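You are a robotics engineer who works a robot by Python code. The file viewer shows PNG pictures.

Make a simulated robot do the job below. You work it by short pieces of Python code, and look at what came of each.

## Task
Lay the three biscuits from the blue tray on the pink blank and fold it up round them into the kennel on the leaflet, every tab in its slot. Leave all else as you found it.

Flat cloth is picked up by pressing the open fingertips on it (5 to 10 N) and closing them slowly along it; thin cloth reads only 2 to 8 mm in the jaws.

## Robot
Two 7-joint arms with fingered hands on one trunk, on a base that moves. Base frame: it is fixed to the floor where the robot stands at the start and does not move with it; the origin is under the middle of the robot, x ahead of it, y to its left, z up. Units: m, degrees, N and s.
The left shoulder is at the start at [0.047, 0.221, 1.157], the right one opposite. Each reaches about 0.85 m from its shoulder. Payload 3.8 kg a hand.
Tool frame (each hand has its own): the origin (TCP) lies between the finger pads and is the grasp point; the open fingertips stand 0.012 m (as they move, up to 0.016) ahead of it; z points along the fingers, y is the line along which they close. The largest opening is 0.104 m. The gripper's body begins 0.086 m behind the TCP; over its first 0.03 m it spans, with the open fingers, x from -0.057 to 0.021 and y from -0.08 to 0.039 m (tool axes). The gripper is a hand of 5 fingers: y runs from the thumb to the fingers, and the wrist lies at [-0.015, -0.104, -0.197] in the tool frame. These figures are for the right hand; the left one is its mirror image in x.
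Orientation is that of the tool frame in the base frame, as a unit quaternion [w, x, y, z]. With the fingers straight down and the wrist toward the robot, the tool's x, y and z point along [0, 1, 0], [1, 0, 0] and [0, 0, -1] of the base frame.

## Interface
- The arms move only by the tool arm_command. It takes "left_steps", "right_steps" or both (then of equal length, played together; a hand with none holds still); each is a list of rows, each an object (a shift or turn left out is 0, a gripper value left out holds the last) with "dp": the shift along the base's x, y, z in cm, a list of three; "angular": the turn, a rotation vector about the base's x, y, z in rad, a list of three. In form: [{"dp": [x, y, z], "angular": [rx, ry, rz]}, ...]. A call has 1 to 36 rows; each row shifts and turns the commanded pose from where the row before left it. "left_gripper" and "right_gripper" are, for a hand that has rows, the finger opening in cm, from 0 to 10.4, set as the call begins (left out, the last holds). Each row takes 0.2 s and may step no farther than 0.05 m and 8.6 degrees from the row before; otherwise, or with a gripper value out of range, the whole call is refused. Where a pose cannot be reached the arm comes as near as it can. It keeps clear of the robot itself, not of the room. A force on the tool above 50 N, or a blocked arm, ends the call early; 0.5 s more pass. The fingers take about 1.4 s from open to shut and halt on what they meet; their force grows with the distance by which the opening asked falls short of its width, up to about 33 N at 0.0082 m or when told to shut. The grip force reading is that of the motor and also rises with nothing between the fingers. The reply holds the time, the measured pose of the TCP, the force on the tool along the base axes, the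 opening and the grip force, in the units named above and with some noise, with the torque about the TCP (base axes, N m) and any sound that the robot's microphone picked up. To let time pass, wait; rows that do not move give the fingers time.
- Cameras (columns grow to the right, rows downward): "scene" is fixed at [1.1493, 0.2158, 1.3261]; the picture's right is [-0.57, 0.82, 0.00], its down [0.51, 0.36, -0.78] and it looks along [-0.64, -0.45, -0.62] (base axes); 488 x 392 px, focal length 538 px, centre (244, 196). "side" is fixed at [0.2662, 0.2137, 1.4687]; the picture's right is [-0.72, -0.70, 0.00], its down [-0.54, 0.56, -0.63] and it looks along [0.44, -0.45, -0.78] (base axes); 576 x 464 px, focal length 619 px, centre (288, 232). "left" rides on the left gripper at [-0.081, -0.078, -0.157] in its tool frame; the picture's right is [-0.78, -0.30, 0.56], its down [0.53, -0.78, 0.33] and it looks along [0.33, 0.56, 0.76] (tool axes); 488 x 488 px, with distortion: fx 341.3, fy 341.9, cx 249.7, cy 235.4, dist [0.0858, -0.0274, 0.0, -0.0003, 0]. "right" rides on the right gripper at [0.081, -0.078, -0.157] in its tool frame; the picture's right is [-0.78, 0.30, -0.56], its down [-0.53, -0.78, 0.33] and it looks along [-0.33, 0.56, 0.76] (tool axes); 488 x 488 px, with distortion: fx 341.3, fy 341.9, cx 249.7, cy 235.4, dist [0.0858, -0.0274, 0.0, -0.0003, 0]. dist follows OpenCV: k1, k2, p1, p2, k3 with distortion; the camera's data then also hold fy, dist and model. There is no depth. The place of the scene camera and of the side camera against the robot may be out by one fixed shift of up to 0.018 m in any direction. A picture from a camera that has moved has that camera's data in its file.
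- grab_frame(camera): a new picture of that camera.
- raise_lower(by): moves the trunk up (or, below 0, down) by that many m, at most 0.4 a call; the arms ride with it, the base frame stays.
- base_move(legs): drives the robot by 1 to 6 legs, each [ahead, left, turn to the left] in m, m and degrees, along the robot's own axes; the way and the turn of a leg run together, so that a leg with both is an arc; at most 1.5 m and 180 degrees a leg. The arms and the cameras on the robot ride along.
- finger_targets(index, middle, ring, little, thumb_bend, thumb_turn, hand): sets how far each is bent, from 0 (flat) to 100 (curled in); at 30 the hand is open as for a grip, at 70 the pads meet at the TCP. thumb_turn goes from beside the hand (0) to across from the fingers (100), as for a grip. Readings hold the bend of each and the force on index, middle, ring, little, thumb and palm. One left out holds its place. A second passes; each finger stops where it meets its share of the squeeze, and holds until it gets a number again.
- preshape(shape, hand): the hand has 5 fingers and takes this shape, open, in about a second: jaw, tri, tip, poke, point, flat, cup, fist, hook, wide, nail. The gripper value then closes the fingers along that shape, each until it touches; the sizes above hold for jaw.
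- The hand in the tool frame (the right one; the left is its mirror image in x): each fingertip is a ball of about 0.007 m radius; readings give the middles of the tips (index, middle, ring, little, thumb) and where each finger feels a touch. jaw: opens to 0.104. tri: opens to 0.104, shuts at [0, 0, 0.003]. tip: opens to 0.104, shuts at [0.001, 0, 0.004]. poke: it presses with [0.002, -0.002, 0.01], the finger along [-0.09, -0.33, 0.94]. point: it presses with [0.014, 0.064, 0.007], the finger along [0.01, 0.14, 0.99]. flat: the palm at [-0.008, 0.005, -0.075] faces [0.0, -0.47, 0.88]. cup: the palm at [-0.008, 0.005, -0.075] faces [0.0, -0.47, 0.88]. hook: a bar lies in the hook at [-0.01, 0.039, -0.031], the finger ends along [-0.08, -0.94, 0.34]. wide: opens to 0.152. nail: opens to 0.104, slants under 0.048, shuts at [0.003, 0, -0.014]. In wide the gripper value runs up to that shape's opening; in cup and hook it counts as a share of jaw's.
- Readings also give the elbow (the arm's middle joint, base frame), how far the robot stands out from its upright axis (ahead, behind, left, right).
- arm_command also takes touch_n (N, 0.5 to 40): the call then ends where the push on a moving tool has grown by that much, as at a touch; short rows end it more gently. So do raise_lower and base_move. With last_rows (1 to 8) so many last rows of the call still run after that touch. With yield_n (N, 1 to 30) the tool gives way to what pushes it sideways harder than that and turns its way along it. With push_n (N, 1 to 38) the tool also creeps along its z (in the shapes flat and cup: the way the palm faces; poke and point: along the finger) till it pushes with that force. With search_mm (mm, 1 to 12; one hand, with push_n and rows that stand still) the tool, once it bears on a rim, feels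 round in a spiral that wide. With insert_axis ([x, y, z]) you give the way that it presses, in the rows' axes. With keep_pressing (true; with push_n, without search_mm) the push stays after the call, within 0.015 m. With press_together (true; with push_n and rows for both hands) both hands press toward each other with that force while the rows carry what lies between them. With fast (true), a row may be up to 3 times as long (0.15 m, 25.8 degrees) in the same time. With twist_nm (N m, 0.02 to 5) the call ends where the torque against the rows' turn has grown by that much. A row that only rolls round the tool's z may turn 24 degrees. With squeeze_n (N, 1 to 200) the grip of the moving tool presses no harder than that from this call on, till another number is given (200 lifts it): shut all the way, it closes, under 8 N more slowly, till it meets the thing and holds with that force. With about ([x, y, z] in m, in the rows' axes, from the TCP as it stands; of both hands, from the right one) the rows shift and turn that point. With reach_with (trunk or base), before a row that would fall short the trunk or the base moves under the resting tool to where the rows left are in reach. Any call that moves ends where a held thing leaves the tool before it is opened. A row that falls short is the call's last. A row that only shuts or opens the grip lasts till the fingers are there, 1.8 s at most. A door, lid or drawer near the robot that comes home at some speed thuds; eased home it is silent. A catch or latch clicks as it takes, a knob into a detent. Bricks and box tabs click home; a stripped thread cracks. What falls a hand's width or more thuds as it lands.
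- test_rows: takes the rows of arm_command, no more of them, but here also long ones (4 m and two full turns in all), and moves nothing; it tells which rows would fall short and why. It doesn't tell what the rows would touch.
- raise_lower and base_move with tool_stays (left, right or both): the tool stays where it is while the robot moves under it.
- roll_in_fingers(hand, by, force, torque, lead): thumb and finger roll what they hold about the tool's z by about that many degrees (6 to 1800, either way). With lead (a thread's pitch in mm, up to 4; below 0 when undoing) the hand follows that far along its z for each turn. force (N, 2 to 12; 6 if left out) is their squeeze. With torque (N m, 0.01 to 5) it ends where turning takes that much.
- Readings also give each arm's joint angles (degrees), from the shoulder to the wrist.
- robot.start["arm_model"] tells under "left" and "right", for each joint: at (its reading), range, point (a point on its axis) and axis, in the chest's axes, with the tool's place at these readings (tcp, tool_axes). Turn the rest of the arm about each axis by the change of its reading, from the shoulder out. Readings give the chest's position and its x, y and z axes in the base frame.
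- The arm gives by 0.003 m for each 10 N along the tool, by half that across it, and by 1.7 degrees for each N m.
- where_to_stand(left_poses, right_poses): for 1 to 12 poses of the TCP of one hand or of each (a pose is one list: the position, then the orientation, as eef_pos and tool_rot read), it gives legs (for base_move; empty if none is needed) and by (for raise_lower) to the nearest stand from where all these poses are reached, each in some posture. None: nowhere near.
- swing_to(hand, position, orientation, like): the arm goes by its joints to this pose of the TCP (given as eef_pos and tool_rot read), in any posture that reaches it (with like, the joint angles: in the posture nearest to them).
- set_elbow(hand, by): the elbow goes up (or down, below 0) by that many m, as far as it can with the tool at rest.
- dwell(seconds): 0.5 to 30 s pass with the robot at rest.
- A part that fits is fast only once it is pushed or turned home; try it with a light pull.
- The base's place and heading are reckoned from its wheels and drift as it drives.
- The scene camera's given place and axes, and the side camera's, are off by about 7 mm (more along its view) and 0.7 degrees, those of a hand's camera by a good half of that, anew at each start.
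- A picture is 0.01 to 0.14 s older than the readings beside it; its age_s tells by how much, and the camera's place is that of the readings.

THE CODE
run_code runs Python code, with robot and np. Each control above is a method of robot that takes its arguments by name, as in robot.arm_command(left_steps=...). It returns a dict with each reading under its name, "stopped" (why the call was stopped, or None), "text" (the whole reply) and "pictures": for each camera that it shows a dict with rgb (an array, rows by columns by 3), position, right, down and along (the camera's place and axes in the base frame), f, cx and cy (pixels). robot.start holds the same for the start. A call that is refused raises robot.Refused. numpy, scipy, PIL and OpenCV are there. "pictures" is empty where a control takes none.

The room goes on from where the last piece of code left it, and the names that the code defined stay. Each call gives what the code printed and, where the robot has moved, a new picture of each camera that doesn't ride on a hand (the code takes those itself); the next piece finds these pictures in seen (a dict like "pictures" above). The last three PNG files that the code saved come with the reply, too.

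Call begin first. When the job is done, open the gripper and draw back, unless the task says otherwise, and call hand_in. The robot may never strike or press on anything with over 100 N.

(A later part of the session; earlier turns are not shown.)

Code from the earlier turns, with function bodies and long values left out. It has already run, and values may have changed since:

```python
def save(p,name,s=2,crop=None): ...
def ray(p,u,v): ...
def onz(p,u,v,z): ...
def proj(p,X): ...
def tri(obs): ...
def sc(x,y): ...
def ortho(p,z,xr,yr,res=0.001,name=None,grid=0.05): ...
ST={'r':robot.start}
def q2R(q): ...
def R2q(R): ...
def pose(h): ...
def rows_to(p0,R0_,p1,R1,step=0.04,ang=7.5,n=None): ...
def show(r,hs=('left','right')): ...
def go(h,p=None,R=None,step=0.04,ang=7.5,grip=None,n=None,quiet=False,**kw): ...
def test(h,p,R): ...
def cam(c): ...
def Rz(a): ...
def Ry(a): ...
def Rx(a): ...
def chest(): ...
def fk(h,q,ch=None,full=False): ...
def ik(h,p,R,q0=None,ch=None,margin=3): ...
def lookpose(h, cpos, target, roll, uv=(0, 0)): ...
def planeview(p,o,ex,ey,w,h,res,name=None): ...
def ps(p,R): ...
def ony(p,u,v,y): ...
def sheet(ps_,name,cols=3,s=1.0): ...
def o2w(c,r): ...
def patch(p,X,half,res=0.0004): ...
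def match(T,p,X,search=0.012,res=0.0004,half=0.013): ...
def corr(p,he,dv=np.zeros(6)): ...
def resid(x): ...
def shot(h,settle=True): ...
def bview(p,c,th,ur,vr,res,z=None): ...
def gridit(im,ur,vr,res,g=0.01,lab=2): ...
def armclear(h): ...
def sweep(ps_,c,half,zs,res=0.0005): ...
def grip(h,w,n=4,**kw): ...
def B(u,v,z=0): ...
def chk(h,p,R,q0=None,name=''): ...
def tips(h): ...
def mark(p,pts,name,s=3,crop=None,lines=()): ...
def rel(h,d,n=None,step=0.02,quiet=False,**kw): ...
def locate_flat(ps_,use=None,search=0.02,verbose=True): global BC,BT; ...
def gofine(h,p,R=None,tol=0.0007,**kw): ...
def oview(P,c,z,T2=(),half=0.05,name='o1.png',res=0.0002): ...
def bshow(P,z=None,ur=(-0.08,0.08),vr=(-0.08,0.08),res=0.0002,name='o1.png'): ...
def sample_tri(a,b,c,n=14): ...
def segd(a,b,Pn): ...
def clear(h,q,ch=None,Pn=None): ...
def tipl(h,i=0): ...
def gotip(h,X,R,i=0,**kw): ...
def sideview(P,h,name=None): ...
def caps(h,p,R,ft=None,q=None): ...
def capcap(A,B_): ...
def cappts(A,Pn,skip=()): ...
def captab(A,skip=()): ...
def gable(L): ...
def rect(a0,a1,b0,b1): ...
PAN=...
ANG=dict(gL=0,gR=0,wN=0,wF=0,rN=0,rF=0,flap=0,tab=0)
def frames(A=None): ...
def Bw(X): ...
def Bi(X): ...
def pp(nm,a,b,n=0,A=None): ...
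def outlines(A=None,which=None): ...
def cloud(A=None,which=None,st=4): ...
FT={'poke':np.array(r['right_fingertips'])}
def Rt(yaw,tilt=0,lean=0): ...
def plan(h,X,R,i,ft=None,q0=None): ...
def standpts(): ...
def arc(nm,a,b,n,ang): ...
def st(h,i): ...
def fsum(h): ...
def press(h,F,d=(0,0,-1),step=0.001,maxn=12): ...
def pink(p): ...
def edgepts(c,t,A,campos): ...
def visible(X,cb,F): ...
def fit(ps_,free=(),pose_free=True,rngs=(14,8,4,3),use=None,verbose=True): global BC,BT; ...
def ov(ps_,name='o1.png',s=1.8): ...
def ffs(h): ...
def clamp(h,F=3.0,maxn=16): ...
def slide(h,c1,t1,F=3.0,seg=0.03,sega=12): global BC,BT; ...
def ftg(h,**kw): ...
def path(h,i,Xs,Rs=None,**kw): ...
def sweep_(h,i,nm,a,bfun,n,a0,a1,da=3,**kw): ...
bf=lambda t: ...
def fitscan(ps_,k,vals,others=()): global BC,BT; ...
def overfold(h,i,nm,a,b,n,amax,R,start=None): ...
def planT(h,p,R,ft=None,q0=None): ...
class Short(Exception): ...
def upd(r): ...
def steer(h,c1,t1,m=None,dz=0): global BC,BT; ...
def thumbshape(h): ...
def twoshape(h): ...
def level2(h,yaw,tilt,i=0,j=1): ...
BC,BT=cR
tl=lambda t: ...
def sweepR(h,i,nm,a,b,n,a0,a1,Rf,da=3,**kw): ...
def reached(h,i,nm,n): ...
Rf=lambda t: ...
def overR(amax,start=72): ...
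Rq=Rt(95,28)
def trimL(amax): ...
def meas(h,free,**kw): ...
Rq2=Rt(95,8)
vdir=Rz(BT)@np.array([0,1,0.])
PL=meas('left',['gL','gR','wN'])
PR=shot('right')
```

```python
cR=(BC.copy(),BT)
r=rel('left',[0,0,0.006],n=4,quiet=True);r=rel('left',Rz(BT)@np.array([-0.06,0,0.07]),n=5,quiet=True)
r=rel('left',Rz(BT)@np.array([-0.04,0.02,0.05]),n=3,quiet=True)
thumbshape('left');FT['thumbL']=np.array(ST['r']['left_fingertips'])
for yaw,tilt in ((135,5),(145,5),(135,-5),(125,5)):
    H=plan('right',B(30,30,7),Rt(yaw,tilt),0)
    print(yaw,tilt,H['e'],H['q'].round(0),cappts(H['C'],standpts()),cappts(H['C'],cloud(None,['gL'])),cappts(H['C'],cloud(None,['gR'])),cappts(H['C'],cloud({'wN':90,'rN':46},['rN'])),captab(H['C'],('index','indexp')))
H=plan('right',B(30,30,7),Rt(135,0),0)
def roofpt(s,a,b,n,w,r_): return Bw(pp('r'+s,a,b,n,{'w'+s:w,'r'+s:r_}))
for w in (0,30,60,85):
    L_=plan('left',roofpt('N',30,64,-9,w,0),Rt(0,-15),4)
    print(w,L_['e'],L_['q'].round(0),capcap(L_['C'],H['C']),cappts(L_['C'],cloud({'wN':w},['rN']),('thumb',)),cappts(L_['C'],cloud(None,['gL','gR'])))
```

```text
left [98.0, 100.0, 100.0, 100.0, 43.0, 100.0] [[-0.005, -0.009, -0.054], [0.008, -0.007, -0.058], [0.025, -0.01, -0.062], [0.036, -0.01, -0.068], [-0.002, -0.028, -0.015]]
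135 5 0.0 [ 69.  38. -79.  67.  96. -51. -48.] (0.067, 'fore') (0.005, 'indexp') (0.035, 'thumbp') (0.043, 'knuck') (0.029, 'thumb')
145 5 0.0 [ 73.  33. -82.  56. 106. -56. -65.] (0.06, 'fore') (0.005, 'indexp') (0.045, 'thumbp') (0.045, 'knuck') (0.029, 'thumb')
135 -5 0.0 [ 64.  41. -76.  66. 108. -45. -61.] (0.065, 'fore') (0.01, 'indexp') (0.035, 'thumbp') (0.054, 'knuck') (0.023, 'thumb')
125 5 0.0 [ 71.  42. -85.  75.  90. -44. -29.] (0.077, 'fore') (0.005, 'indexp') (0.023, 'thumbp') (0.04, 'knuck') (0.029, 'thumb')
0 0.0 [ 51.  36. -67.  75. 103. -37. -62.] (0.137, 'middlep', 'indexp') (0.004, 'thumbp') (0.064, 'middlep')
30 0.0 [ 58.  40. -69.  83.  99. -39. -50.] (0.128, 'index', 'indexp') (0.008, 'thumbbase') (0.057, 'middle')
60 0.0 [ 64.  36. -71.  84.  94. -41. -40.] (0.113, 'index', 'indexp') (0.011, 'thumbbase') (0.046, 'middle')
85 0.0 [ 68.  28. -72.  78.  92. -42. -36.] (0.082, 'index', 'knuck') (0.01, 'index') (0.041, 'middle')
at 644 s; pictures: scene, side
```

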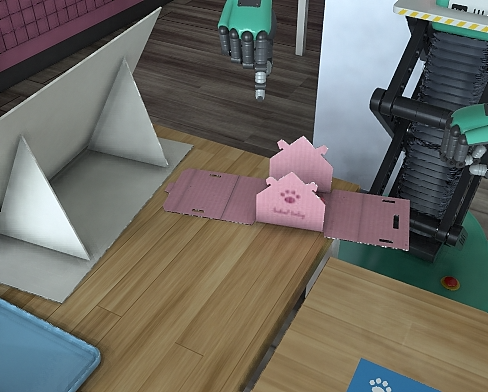

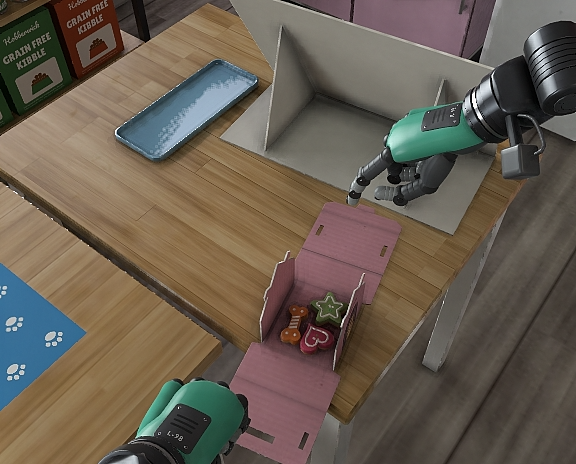

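```python
Rh=Rt(138,-3)
gotip('right',B(75,0,150),Rh,0,quiet=True)
gotip('right',B(62,10,70),Rh,0,step=0.015,quiet=True)
PR=shot('right');fit([PR],['gL','gR']);Rh=Rt(138,-3)
gotip('right',B(29,25,35),Rh,0,step=0.008,quiet=True,touch_n=2)
gotip('right',B(29,25,15),Rh,0,step=0.005,quiet=True,touch_n=2)
r=rel('right',[0,0,-0.012],n=8,touch_n=1.5,quiet=True);st('right',0);press('right',12,maxn=16);st('right',0)
PR=shot('right');fit([PR],['gL','gR']);cR=(BC.copy(),BT)
PL=shot('left');fit([PL],['gL','gR','wN']);ov([PL,PR]);st('right',0)
```

```text
fit [ 0.5309 -0.1104] -70.13 {'gL': (89.4, 62, 68), 'gR': (89.8, 77, 80)} inl 319 / 352
right tip [27.4 25.6  7.6] F(u,v,z) [ 1.3 -0.5  0.6] ff [2.0, 0.0, 0.1, 0.0, 0.1, 0.0] stopped in row 8 (right hand): the force on the tool changed by as much as was asked; the commanded pose now lies on the row's line, as far along as the tool got
press right 10 [12.1, 0.0, 0.0, 0.0, 0.1, 0.0] [-2.6, -0.8, 11.2]
right tip [26.7 24.4  6.2] F(u,v,z) [-0.1 -2.7 11.2] ff [12.1, 0.0, 0.0, 0.0, 0.1, 0.0] 
fit [ 0.5293 -0.1116] -70.04 {'gL': (90.3, 47, 64), 'gR': (89.5, 46, 51)} inl 182 / 205
fit [ 0.5287 -0.1133] -70.01 {'gL': (90.5, 50, 52), 'gR': (96.8, 9, 19), 'wN': (1.1, 36, 36)} inl 319 / 334
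right tip [24.5 27.7  6.4] F(u,v,z) [ 0.7 -2.1 12. ] ff [11.8, 0.0, 0.1, 0.0, 0.0, 0.0]
at 661 s; pictures: scene, side, o1.png
```

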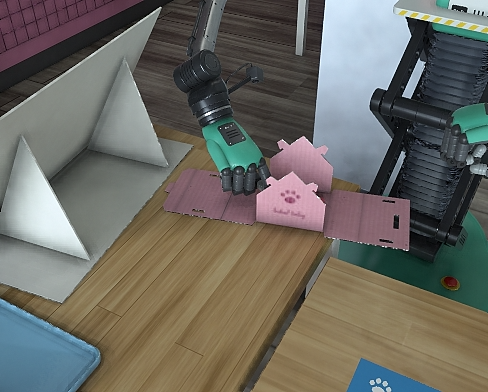

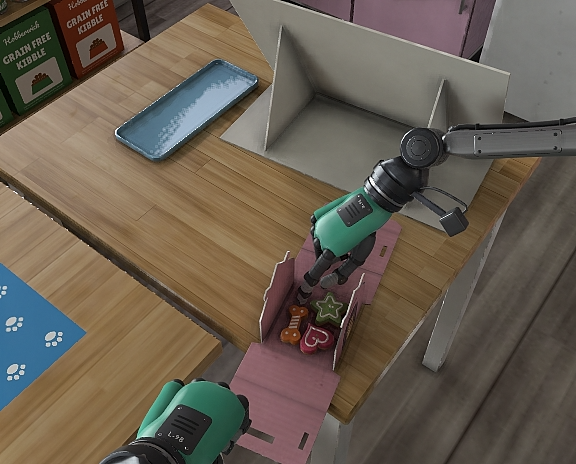

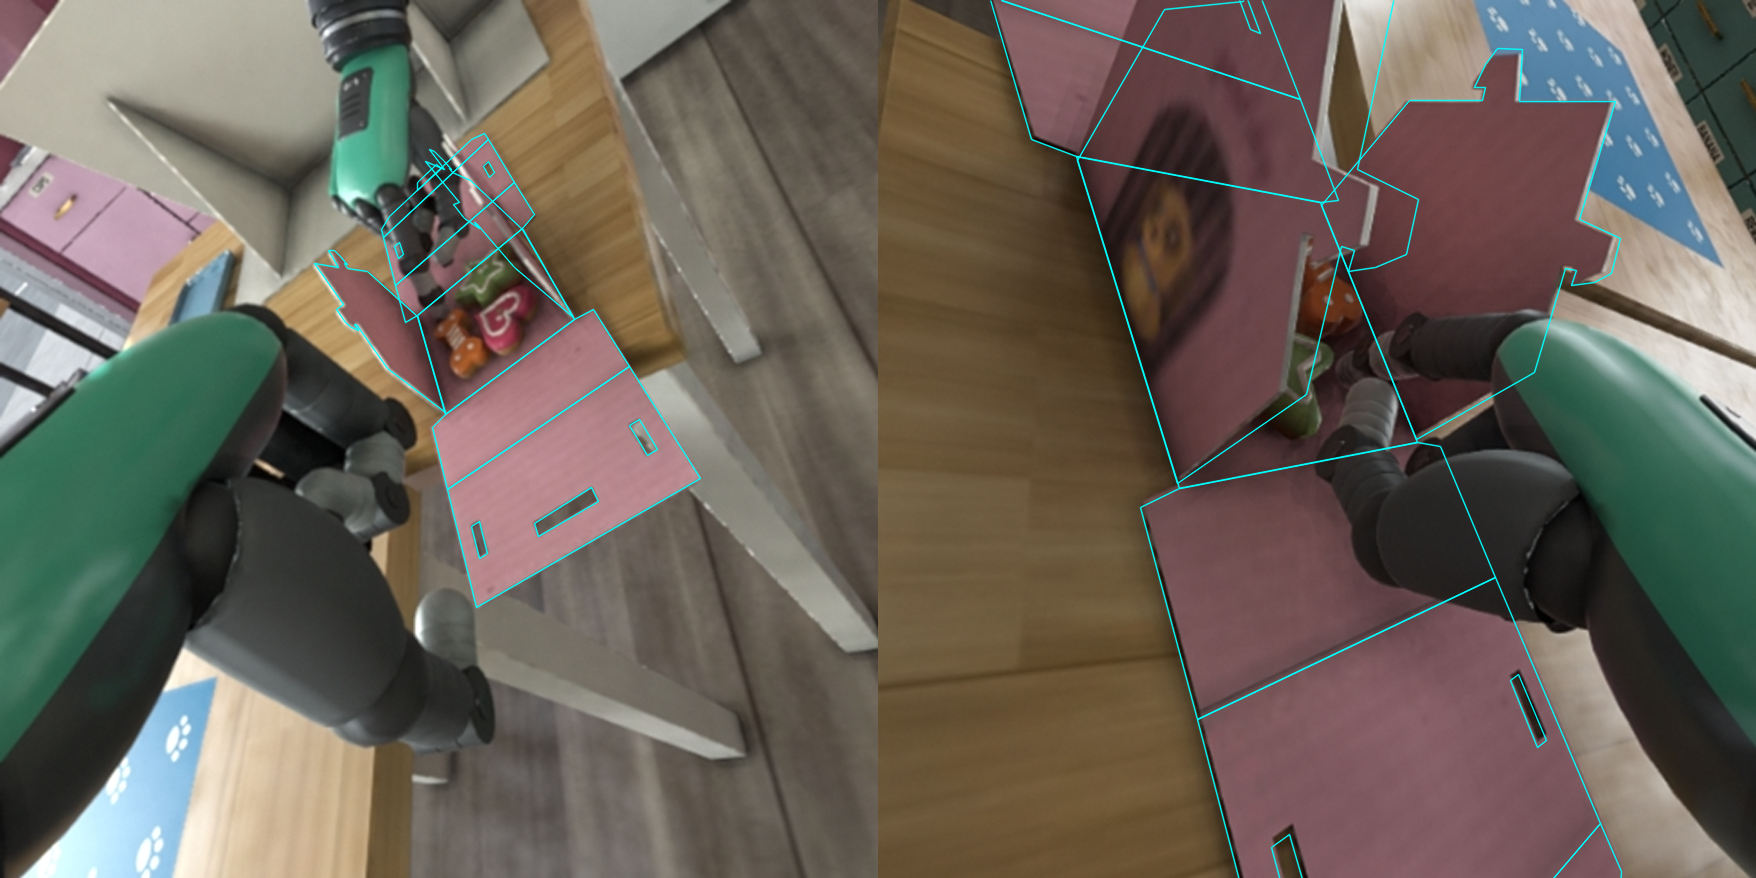

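```python
ANG.update(gR=89.6,gL=90.3,wN=0)
Rn=Rt(0,-15);ud=Rz(BT)@np.array([1,0,0.])
X1=roofpt('N',30,65,-12,0,0)
gotip('left',X1-ud*0.032+[0,0,0.06],Rn,4,step=0.025,quiet=True)
PL=shot('left');fit([PL],['wN']);ANG['wN']=0;cL=(BC.copy(),BT)
X1=roofpt('N',30,65,-12,0,0)
gotip('left',X1-ud*0.032,Rn,4,step=0.006,touch_n=3,quiet=True);st('left',4)
gotip('left',X1,Rn,4,step=0.004,touch_n=3,quiet=True);st('left',4)
def wsweep(h,i,s,a,b,n,w0,w1,r0,r1,Rf=None,da=2.5,**kw):
    k=max(1,int(np.ceil(max(abs(w1-w0),abs(r1-r0)*0.6)/da)));ts=np.linspace(0,1,k+1)[1:]
    return path(h,i,[roofpt(s,a,b,n,w0+(w1-w0)*t,r0+(r1-r0)*t) for t in ts],[Rf(t) for t in ts] if Rf else None,**kw)
for w0,w1,r0,r1 in ((0,8,0,3),(8,20,3,7),(20,40,7,9)):
    r=wsweep('left',4,'N',30,64,-9,w0,w1,r0,r1,touch_n=4);st('left',4)
ANG.update(wN=40,rN=9)
PL=shot('left');PR=shot('right',False);fit([PL],['wN','rN']);ov([PL,PR]);st('right',0)
```

```text
fit [ 0.5303 -0.1126] -69.94 {'wN': (1.7, 24, 36)} inl 281 / 302
left tip [-209.3   29.9  -13.1] F(u,v,z) [ 0.2 -0.1  0. ] ff [0.0, 0.0, 0.0, 0.0, 0.0, 0.1] 
left tip [-175.8   29.2  -11.1] F(u,v,z) [0.2 0.6 0.9] ff [0.0, 0.1, 0.0, 0.0, 0.0, 0.0] 
left tip [-175.5   29.8   10.9] F(u,v,z) [-0.1 -0.1 -0.7] ff [0.0, 0.1, 0.0, 0.1, 0.3, 0.1] 
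left tip [-165.5   31.3   38.1] F(u,v,z) [ 0.9 -0.5  0.3] ff [0.1, 0.0, 0.1, 0.0, 0.4, 0.1] 
left tip [-148.4   29.2   78.5] F(u,v,z) [-0.3 -0.3 -1.2] ff [0.0, 0.0, 0.1, 0.0, 0.3, 0.0] 
fit [ 0.5307 -0.1122] -69.95 {'wN': (40.9, 35, 35), 'rN': (6.1, 85, 100)} inl 250 / 278
right tip [25.  25.7  6. ] F(u,v,z) [-1.  -0.9 11. ] ff [11.3, 0.1, 0.1, 0.0, 0.0, 0.1]
at 674 s; pictures: scene, side, o1.png
```

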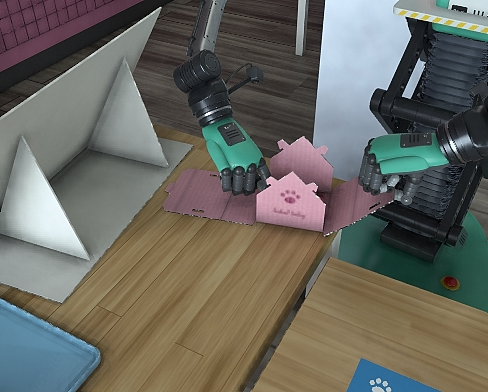

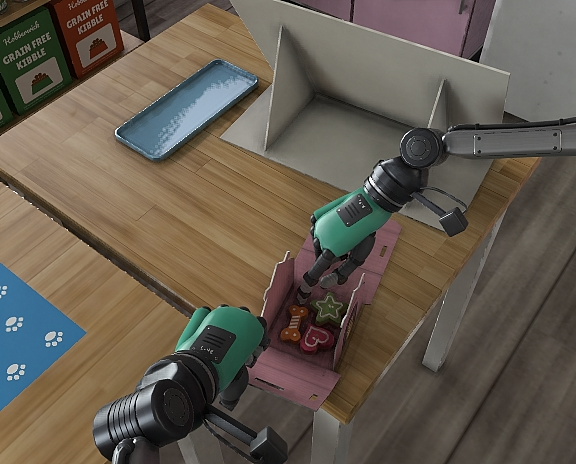

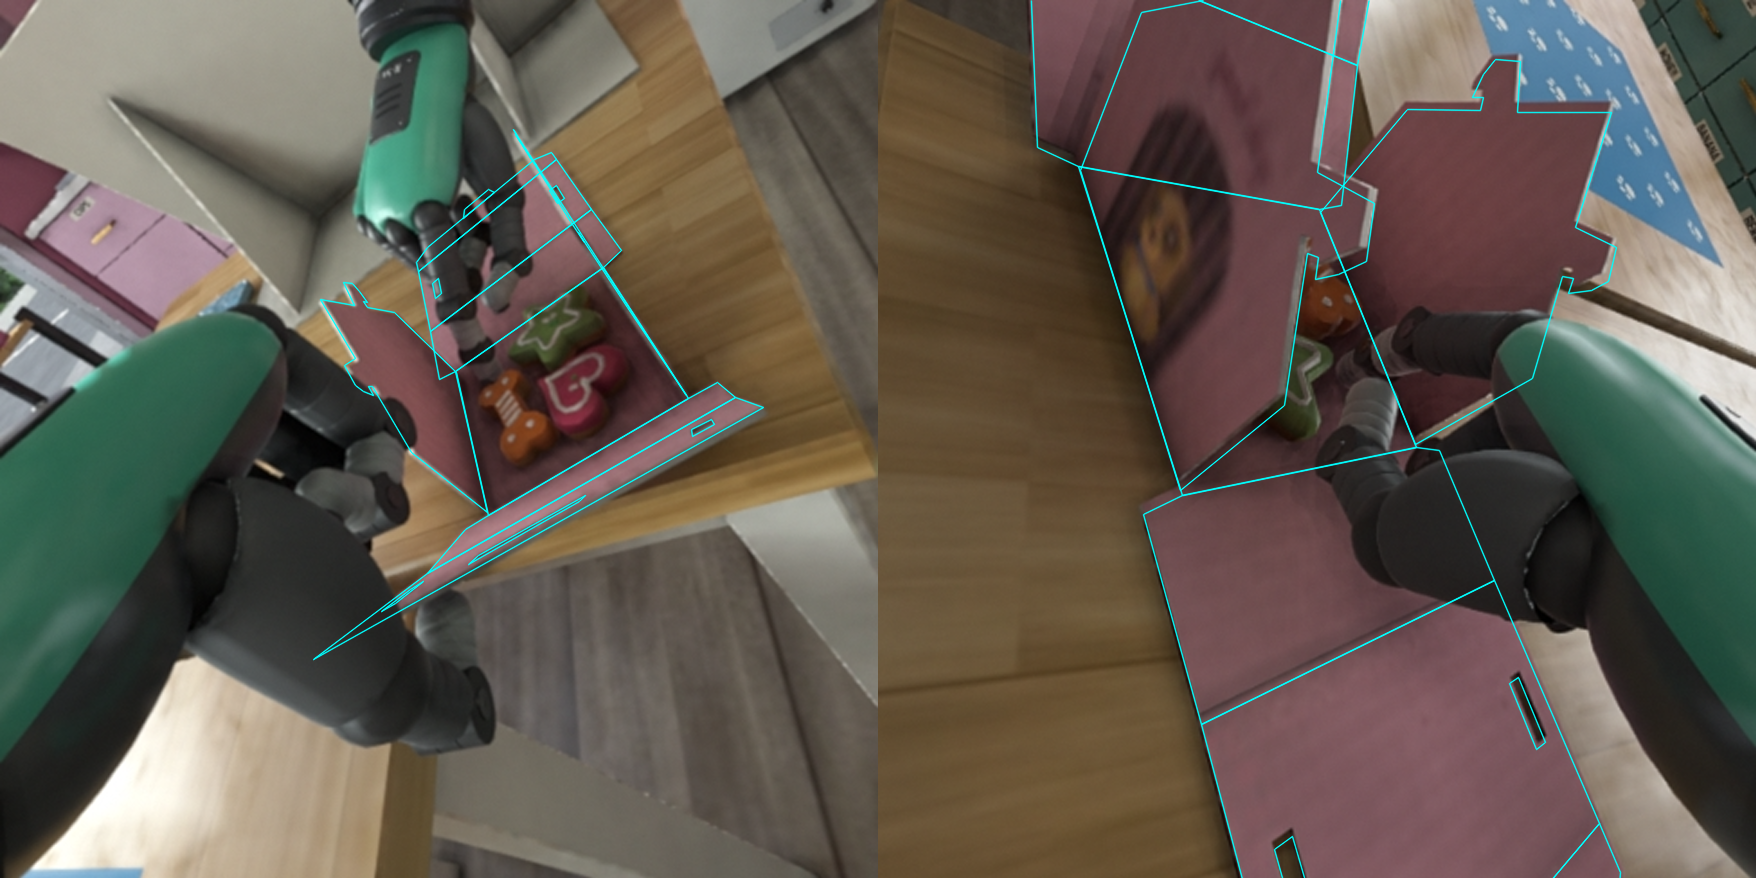

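```python
import inspect
print(PAN)
PL=shot('left');PR=shot('right')
ov([PL,PR],'o1.png',1.8)
sheet([cam('side')],'s.png',1,1.8)
```

```text
{'gL': [[(53.5, 0), (53.5, 55), (31, 77.5), (33.5, 80), (36.5, 77), (39.5, 83), (40, 88), (33, 94), (21, 87), (0, 108), (-21, 87), (-33, 94), (-40, 88), (-39.5, 83), (-36.5, 77), (-33.5, 80), (-31, 77.5), (-53.5, 55), (-53.5, 0)]], 'gR': [[(53.5, 0), (53.5, 55), (31.5, 77.5), (34, 80), (37, 77), (40, 83), (42, 90), (35, 96.5), (21, 87.5), (0, 108), (-21, 87.5), (-35, 96.5), (-42, 90), (-40, 83), (-37, 77), (-34, 80), (-31.5, 77.5), (-53.5, 55), (-53.5, 0)]], 'wN': [[(50, 0), (62, 3), (62, 55.5), (-62, 55.5), (-62, 3), (-50, 0)]], 'wF': [[(50, 0), (62, 3), (62, 55.5), (-62, 55.5), (-62, 3), (-50, 0)]], 'rN': [[(-62, 0), (62, 0), (62, 77), (-62, 77)], [(47.3, 32.5), (52.8, 32.5), (52.8, 53.2), (47.3, 53.2)], [(-52.8, 32.5), (-47.3, 32.5), (-47.3, 53.2), (-52.8, 53.2)], [(-17.3, 52.3), (17.3, 52.3), (17.3, 60.8), (-17.3, 60.8)]], 'rF': [[(-62, 0), (62, 0), (62, 81.5), (-62, 81.5)], [(47.3, 31.5), (52.8, 31.5), (52.8, 52.5), (47.3, 52.5)], [(-52.8, 31.5), (-47.3, 31.5), (-47.3, 52.5), (-52.8, 52.5)]], 'flap': [[(62, 0), (62, 14), (50, 22.5), (-50, 22.5), (-62, 14), (-62, 0)]], 'tab': [[(14.5, 0), (11.5, 12), (-11.5, 12), (-14.5, 0)]]}
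at 675 s; pictures: scene, side, o1.png, s.png
```

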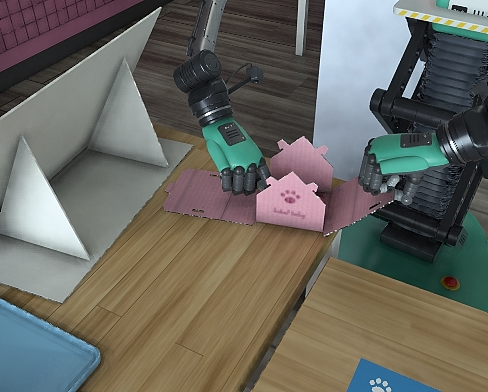

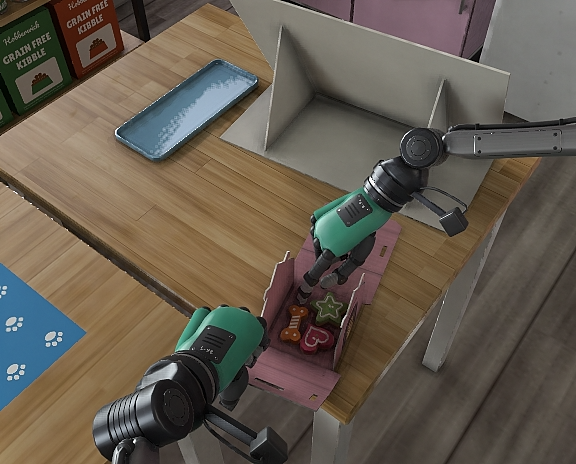

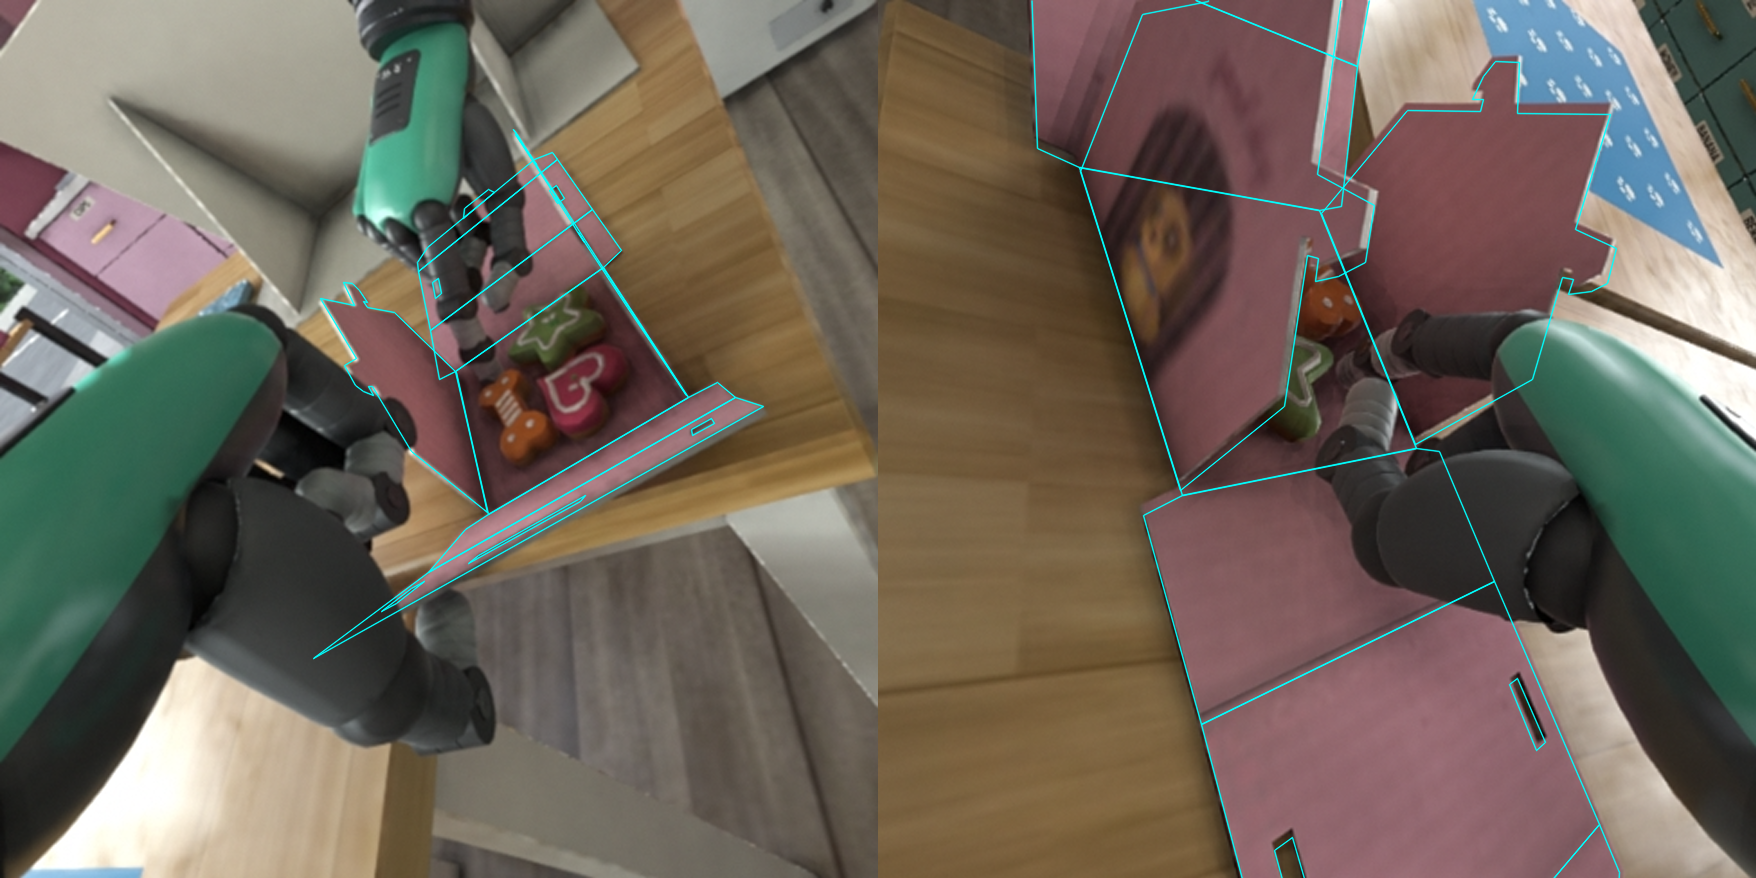

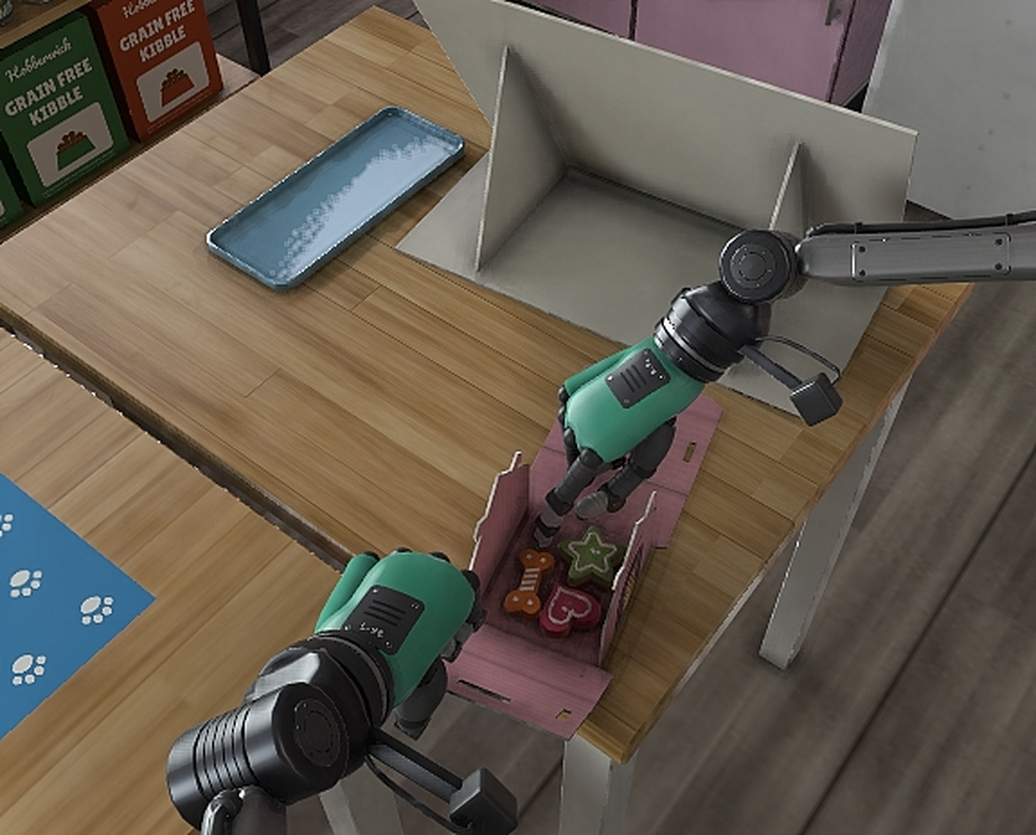

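```python
pr,Rr=pose('right');CR=caps('right',pr,Rr,q=np.array(ST['r']['right_joint angles']))
pl,Rl=pose('left')
q0=None
for (w,r_,tilt) in [(41,6,-15),(55,7,-15),(70,8,-15),(88,8,-15),(90,20,-15),(90,30,-15),(90,40,-15),(90,46,-15),(90,20,0),(90,30,10),(90,46,20),(90,46,35)]:
    R=Rt(0,tilt);X=roofpt('N',30,64,-9,w,r_)
    P=plan('left',X,R,4,q0=q0);q0=P['q']
    A={'wN':w,'rN':r_}
    print(w,r_,tilt,'e',P['e'],'hands',capcap(P['C'],CR),'gables',cappts(P['C'],cloud(A,['gL','gR'])),'roof',cappts(P['C'],cloud(A,['rN','wN']),skip=('thumb',)),'roof-vs-right',cappts(CR,cloud(A,['rN'])),np.round(P['q']))
```

```text
41 6 -15 e 0.0 hands (0.122, 'indexp', 'indexp') gables (0.052, 'middle') roof (0.009, 'thumbbase') roof-vs-right (0.117, 'indexp') [ 62.  40. -72.  86.  98. -38. -44.]
55 7 -15 e 0.0 hands (0.114, 'index', 'indexp') gables (0.046, 'middle') roof (0.012, 'thumbbase') roof-vs-right (0.107, 'indexp') [ 66.  37. -73.  85.  96. -39. -40.]
70 8 -15 e 0.0 hands (0.101, 'index', 'knuck') gables (0.045, 'middle') roof (0.011, 'index') roof-vs-right (0.094, 'indexp') [ 68.  33. -74.  83.  94. -40. -36.]
88 8 -15 e 0.0 hands (0.077, 'index', 'knuck') gables (0.034, 'thumb') roof (0.009, 'middle') roof-vs-right (0.077, 'indexp') [ 71.  26. -75.  77.  93. -40. -34.]
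90 20 -15 e 0.0 hands (0.065, 'index', 'knuck') gables (0.025, 'thumb') roof (0.01, 'middle') roof-vs-right (0.072, 'indexp') [ 71.  23. -75.  73.  93. -40. -35.]
90 30 -15 e 0.0 hands (0.056, 'indexp', 'palm') gables (0.021, 'thumb') roof (0.012, 'index') roof-vs-right (0.067, 'indexp') [ 71.  21. -75.  71.  93. -40. -35.]
90 40 -15 e 0.0 hands (0.045, 'index', 'palm') gables (0.018, 'thumb') roof (0.014, 'index') roof-vs-right (0.059, 'knuck') [ 71.  18. -75.  68.  93. -40. -36.]
90 46 -15 e 0.0 hands (0.039, 'indexp', 'palm') gables (0.014, 'thumb') roof (0.015, 'index') roof-vs-right (0.051, 'knuck') [ 71.  17. -75.  66.  93. -40. -37.]
90 20 0 e 0.0 hands (0.05, 'index', 'knuck') gables (0.021, 'middle') roof (0.009, 'middle') roof-vs-right (0.072, 'indexp') [ 79.  16. -81.  66.  88. -52. -26.]
90 30 10 e 0.0 hands (0.032, 'index', 'knuck') gables (0.013, 'middle') roof (0.009, 'middle') roof-vs-right (0.067, 'indexp') [ 82.   6. -84.  54.  87. -60. -25.]
90 46 20 e 0.0 hands (0.009, 'index', 'knuck') gables (0.007, 'middle') roof (0.01, 'index') roof-vs-right (0.051, 'knuck') [ 84. -10. -86.  29.  87. -67. -32.]
90 46 35 e 0.02 hands (0.002, 'indexp', 'knuck') gables (-0.001, 'middle') roof (0.01, 'index') roof-vs-right (0.051, 'knuck') [ 85. -22. -90.  13.  84. -76. -35.]
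at 675 s; pictures: none, as the robot has not moved
```

```python
r=wsweep('left',4,'N',30,64,-9,40,74,6,8,touch_n=4)
st('left',4);show(r)
PL=shot('left');PR=shot('right')
ANG.update(wN=74,rN=8)
BC,BT=cL[0].copy(),cL[1]
fit([PL],['wN','rN'])
ov([PL,PR],'o1.png',1.8)
```

```text
left tip [-86.9  30.8 117.2] F(u,v,z) [-0.8  0.7 -0.1] ff [0.1, 0.1, 0.0, 0.0, 0.3, 0.1] 
left pos [0.542, -0.0483, 0.8498] F [0.4, 1.0, -0.1] w 0.0338 gf 0.4 ff [0.1, 0.1, 0.0, 0.0, 0.3, 0.1] q [69.5, 31.7, -74.8, 81.6, 94.3, -39.9, -35.3]
right pos [0.5532, -0.191, 0.7415] F [-0.7, -0.2, 12.0] w 0.0 gf 0.0 ff [11.0, 0.1, 0.1, 0.0, 0.1, 0.0] q [68.6, 40.4, -83.1, 64.9, 115.2, -44.9, -65.6]
fit [ 0.5295 -0.1116] -70.03 {'wN': (74.4, 33, 33), 'rN': (12.7, 6, 6)} inl 145 / 150
at 679 s; pictures: scene, side, o1.png
```

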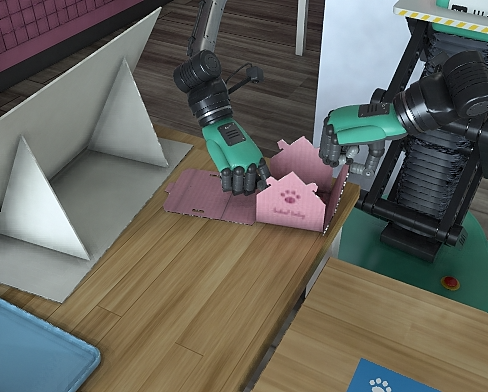

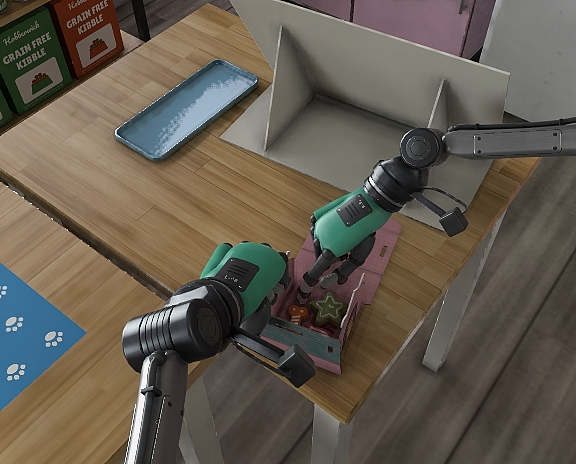

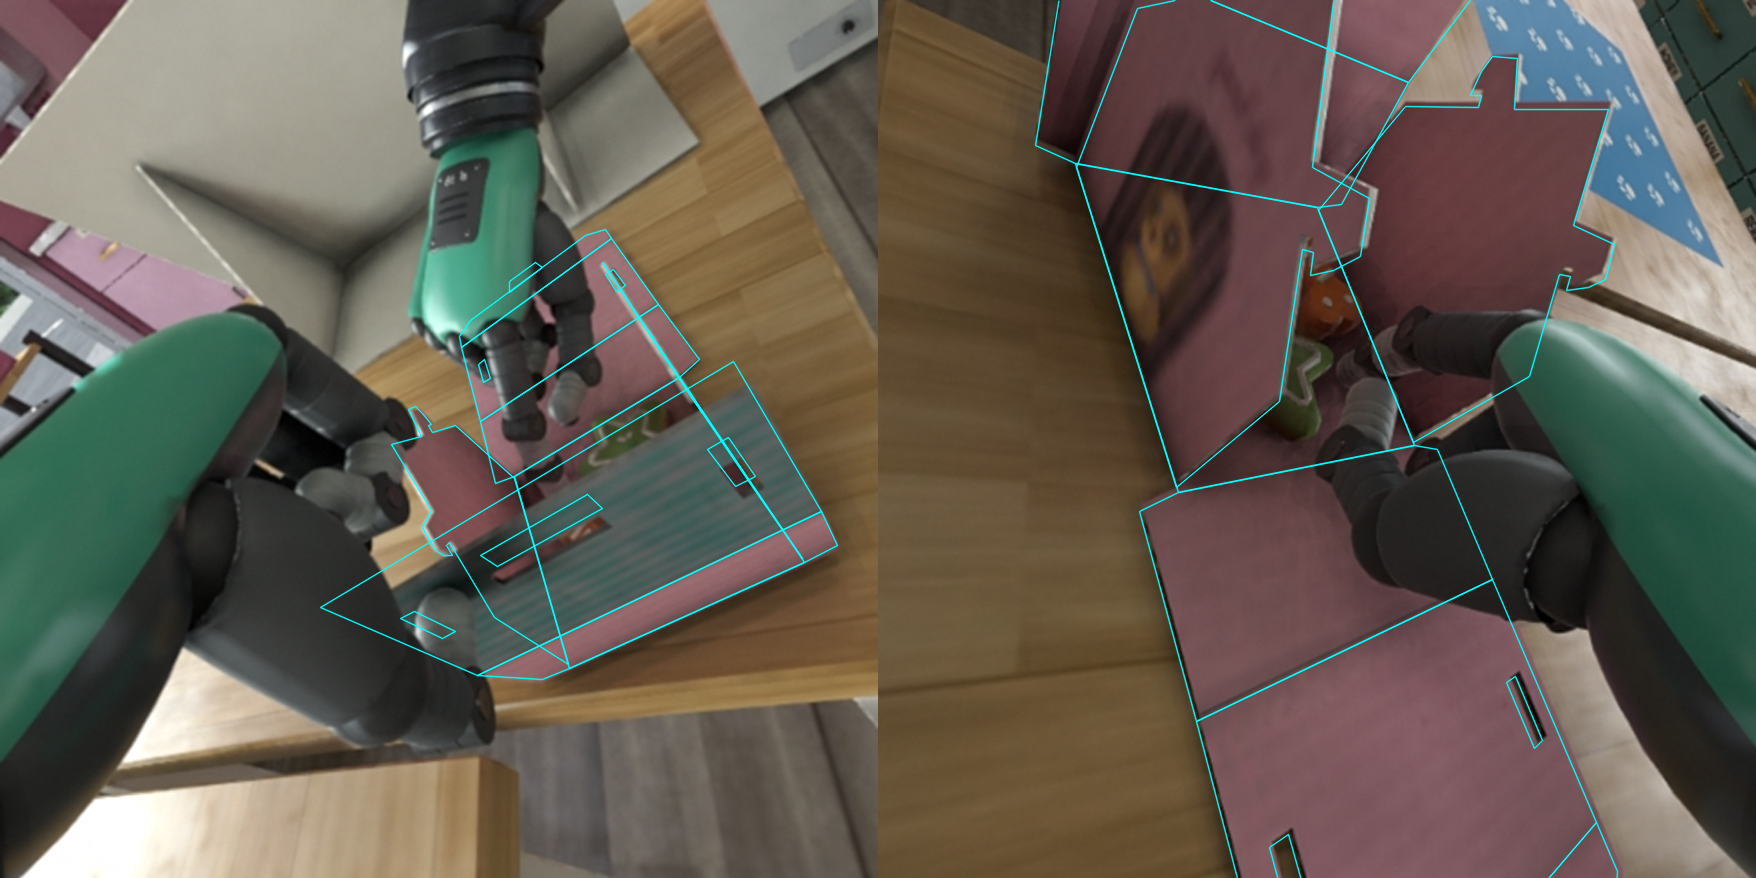

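```python
BC,BT=cL[0].copy(),cL[1]
r=wsweep('left',4,'N',30,64,-9,74,90,8,9,touch_n=4)
st('left',4);show(r)
r=wsweep('left',4,'N',30,64,-9,90,90,9,22,touch_n=4)
st('left',4);show(r)
PL=shot('left');PR=shot('right')
ANG.update(wN=90,rN=22)
ov([PL,PR],'o1.png',1.8)
sheet([PL],'s.png',1,2.2)
```

```text
left tip [-53.4  30.3 120.9] F(u,v,z) [-0.4 -0.3  0.4] ff [0.0, 0.0, 0.0, 0.0, 0.5, 0.1] 
left pos [0.5526, -0.0804, 0.8535] F [-0.4, 0.3, 0.4] w 0.0337 gf 0.1 ff [0.0, 0.0, 0.0, 0.0, 0.5, 0.1] q [70.8, 25.6, -75.0, 76.3, 92.7, -40.1, -33.9]
right pos [0.5533, -0.1912, 0.7413] F [-1.1, -0.5, 10.8] w 0.096 gf 0.0 ff [11.1, 0.0, 0.0, 0.1, 0.0, 0.0] q [68.6, 40.3, -83.1, 64.9, 115.2, -44.8, -65.6]
left tip [-39.4  28.6 117.9] F(u,v,z) [-0.8  0.2  0.5] ff [0.1, 0.0, 0.1, 0.0, 0.9, 0.0] 
left pos [0.5558, -0.0941, 0.8505] F [-0.1, 0.8, 0.5] w 0.0337 gf 0.8 ff [0.1, 0.0, 0.1, 0.0, 0.9, 0.0] q [71.0, 22.8, -75.0, 73.4, 92.3, -39.9, -34.2]
right pos [0.5532, -0.1911, 0.7414] F [-1.4, -0.3, 10.8] w 0.096 gf 0.0 ff [10.9, 0.1, 0.0, 0.1, 0.1, 0.0] q [68.6, 40.3, -83.1, 64.9, 115.1, -44.8, -65.5]
at 684 s; pictures: scene, side, o1.png, s.png
```

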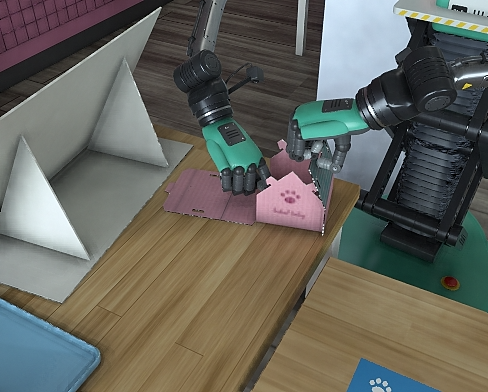

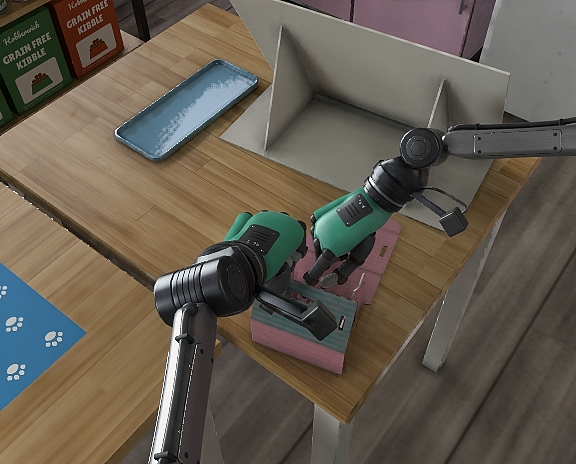

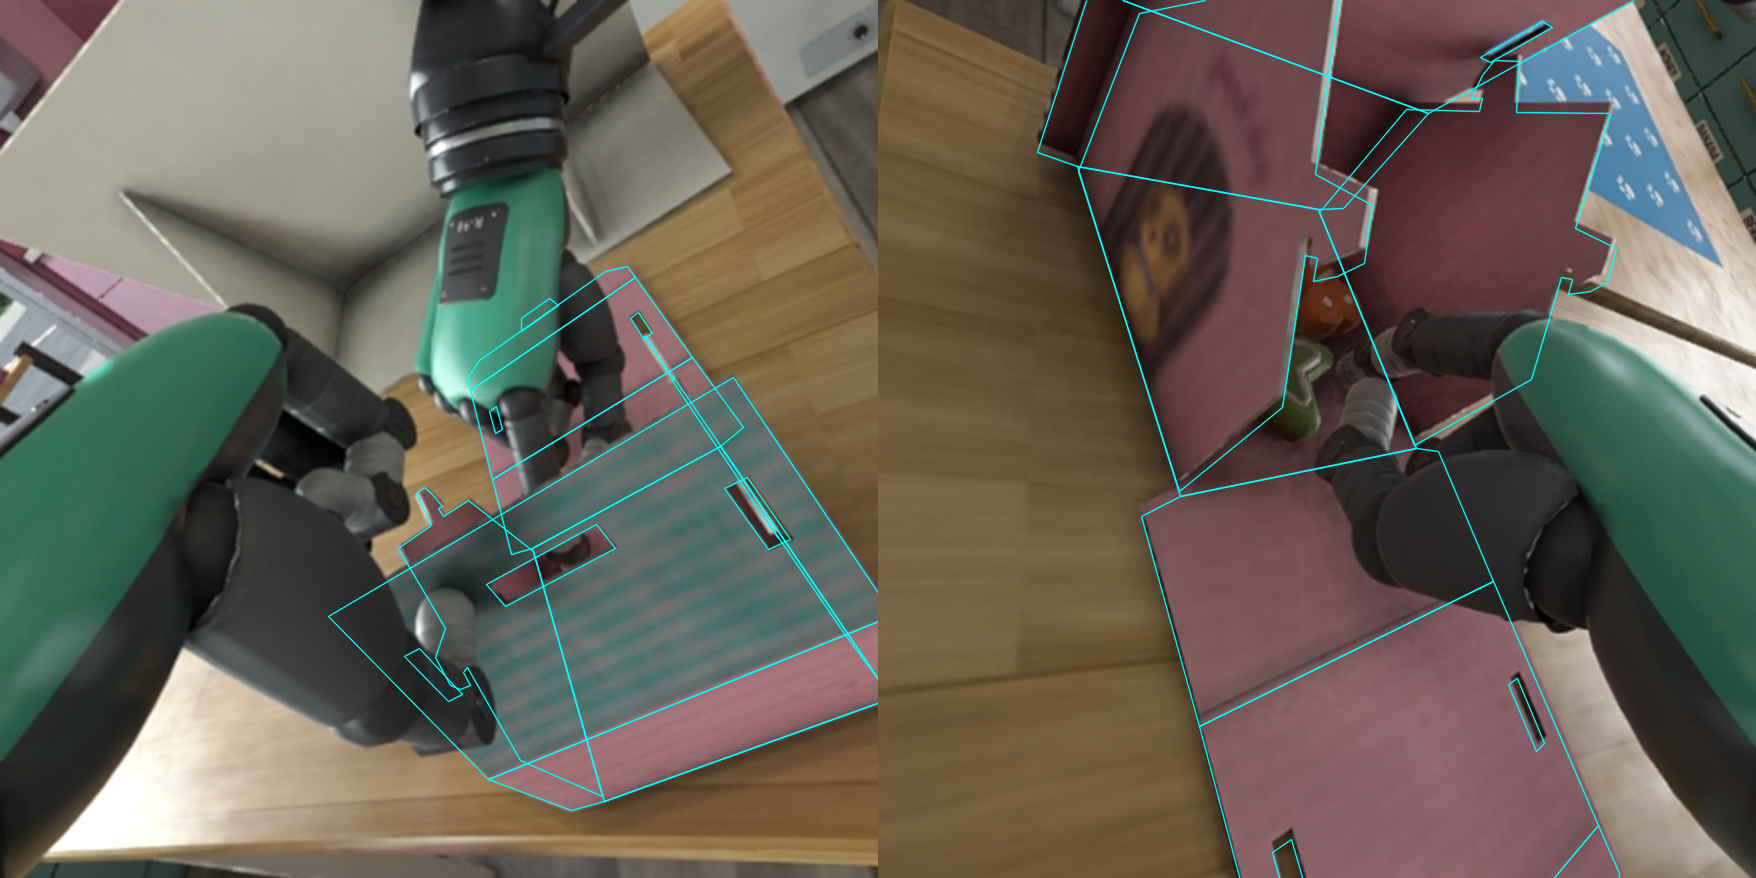

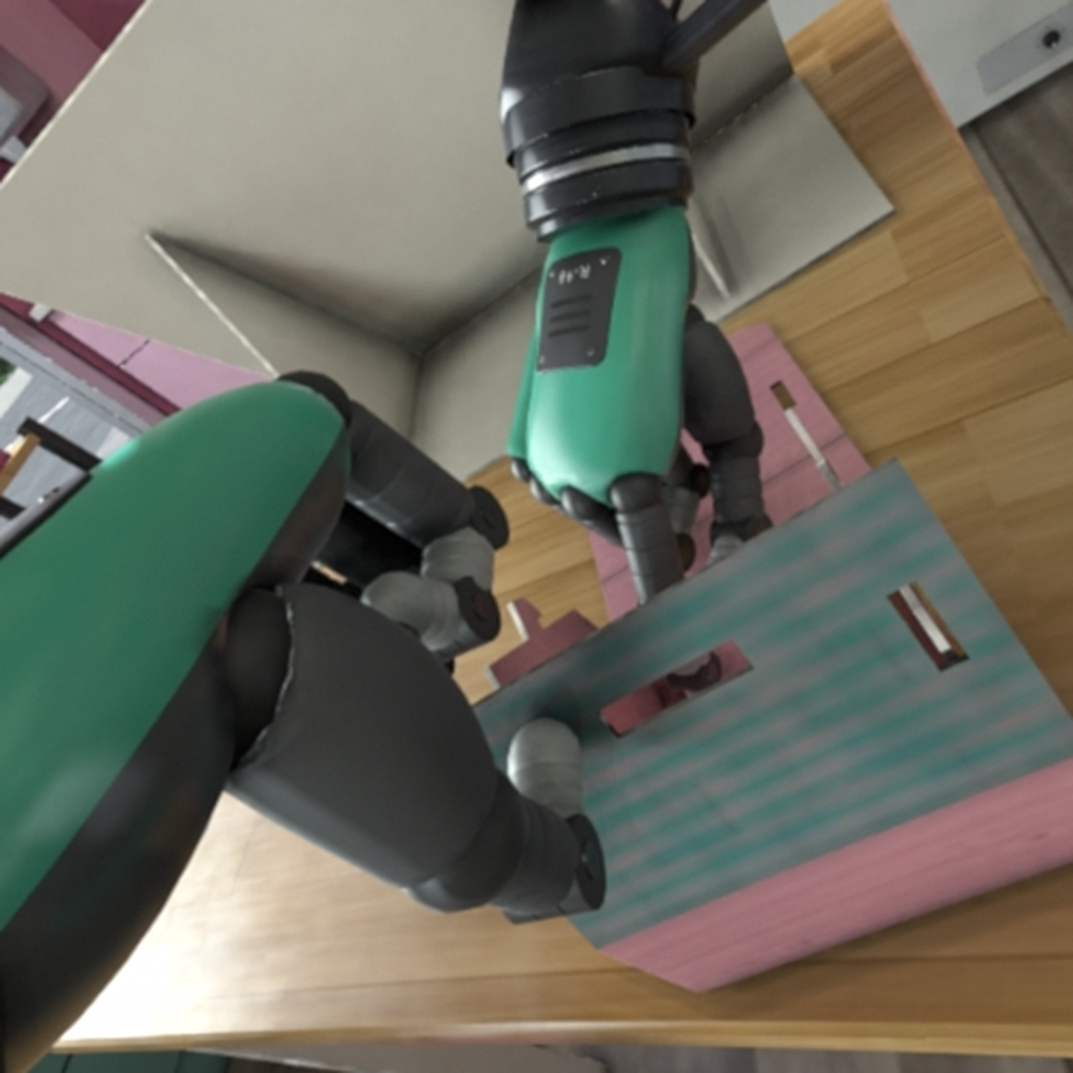

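```python
r=wsweep('left',4,'N',30,64,-9,90,90,22,34,da=1.2,touch_n=4)
st('left',4);show(r)
PL=shot('left');PR=shot('right')
ANG.update(wN=90,rN=34)
sheet([PL,PR],'s.png',2,1.9)
mark(cam('scene'),[],'m.png',7,(240,120,350,240));
```

```text
left tip [-28.4  30.7 113.3] F(u,v,z) [-2.7  0.   0.5] ff [0.0, 0.0, 0.0, 0.0, 2.4, 0.0] 
left pos [0.5619, -0.1043, 0.8461] F [-0.9, 2.5, 0.5] w 0.0341 gf 1.6 ff [0.0, 0.0, 0.0, 0.0, 2.4, 0.0] q [71.0, 20.1, -74.9, 70.2, 92.3, -39.9, -35.1]
right pos [0.5531, -0.1909, 0.7415] F [-1.0, -0.4, 11.7] w 0.0962 gf 0.1 ff [11.1, 0.0, 0.0, 0.1, 0.0, 0.0] q [68.6, 40.4, -83.1, 64.9, 115.2, -44.8, -65.6]
at 686 s; pictures: scene, side, s.png, m.png
```

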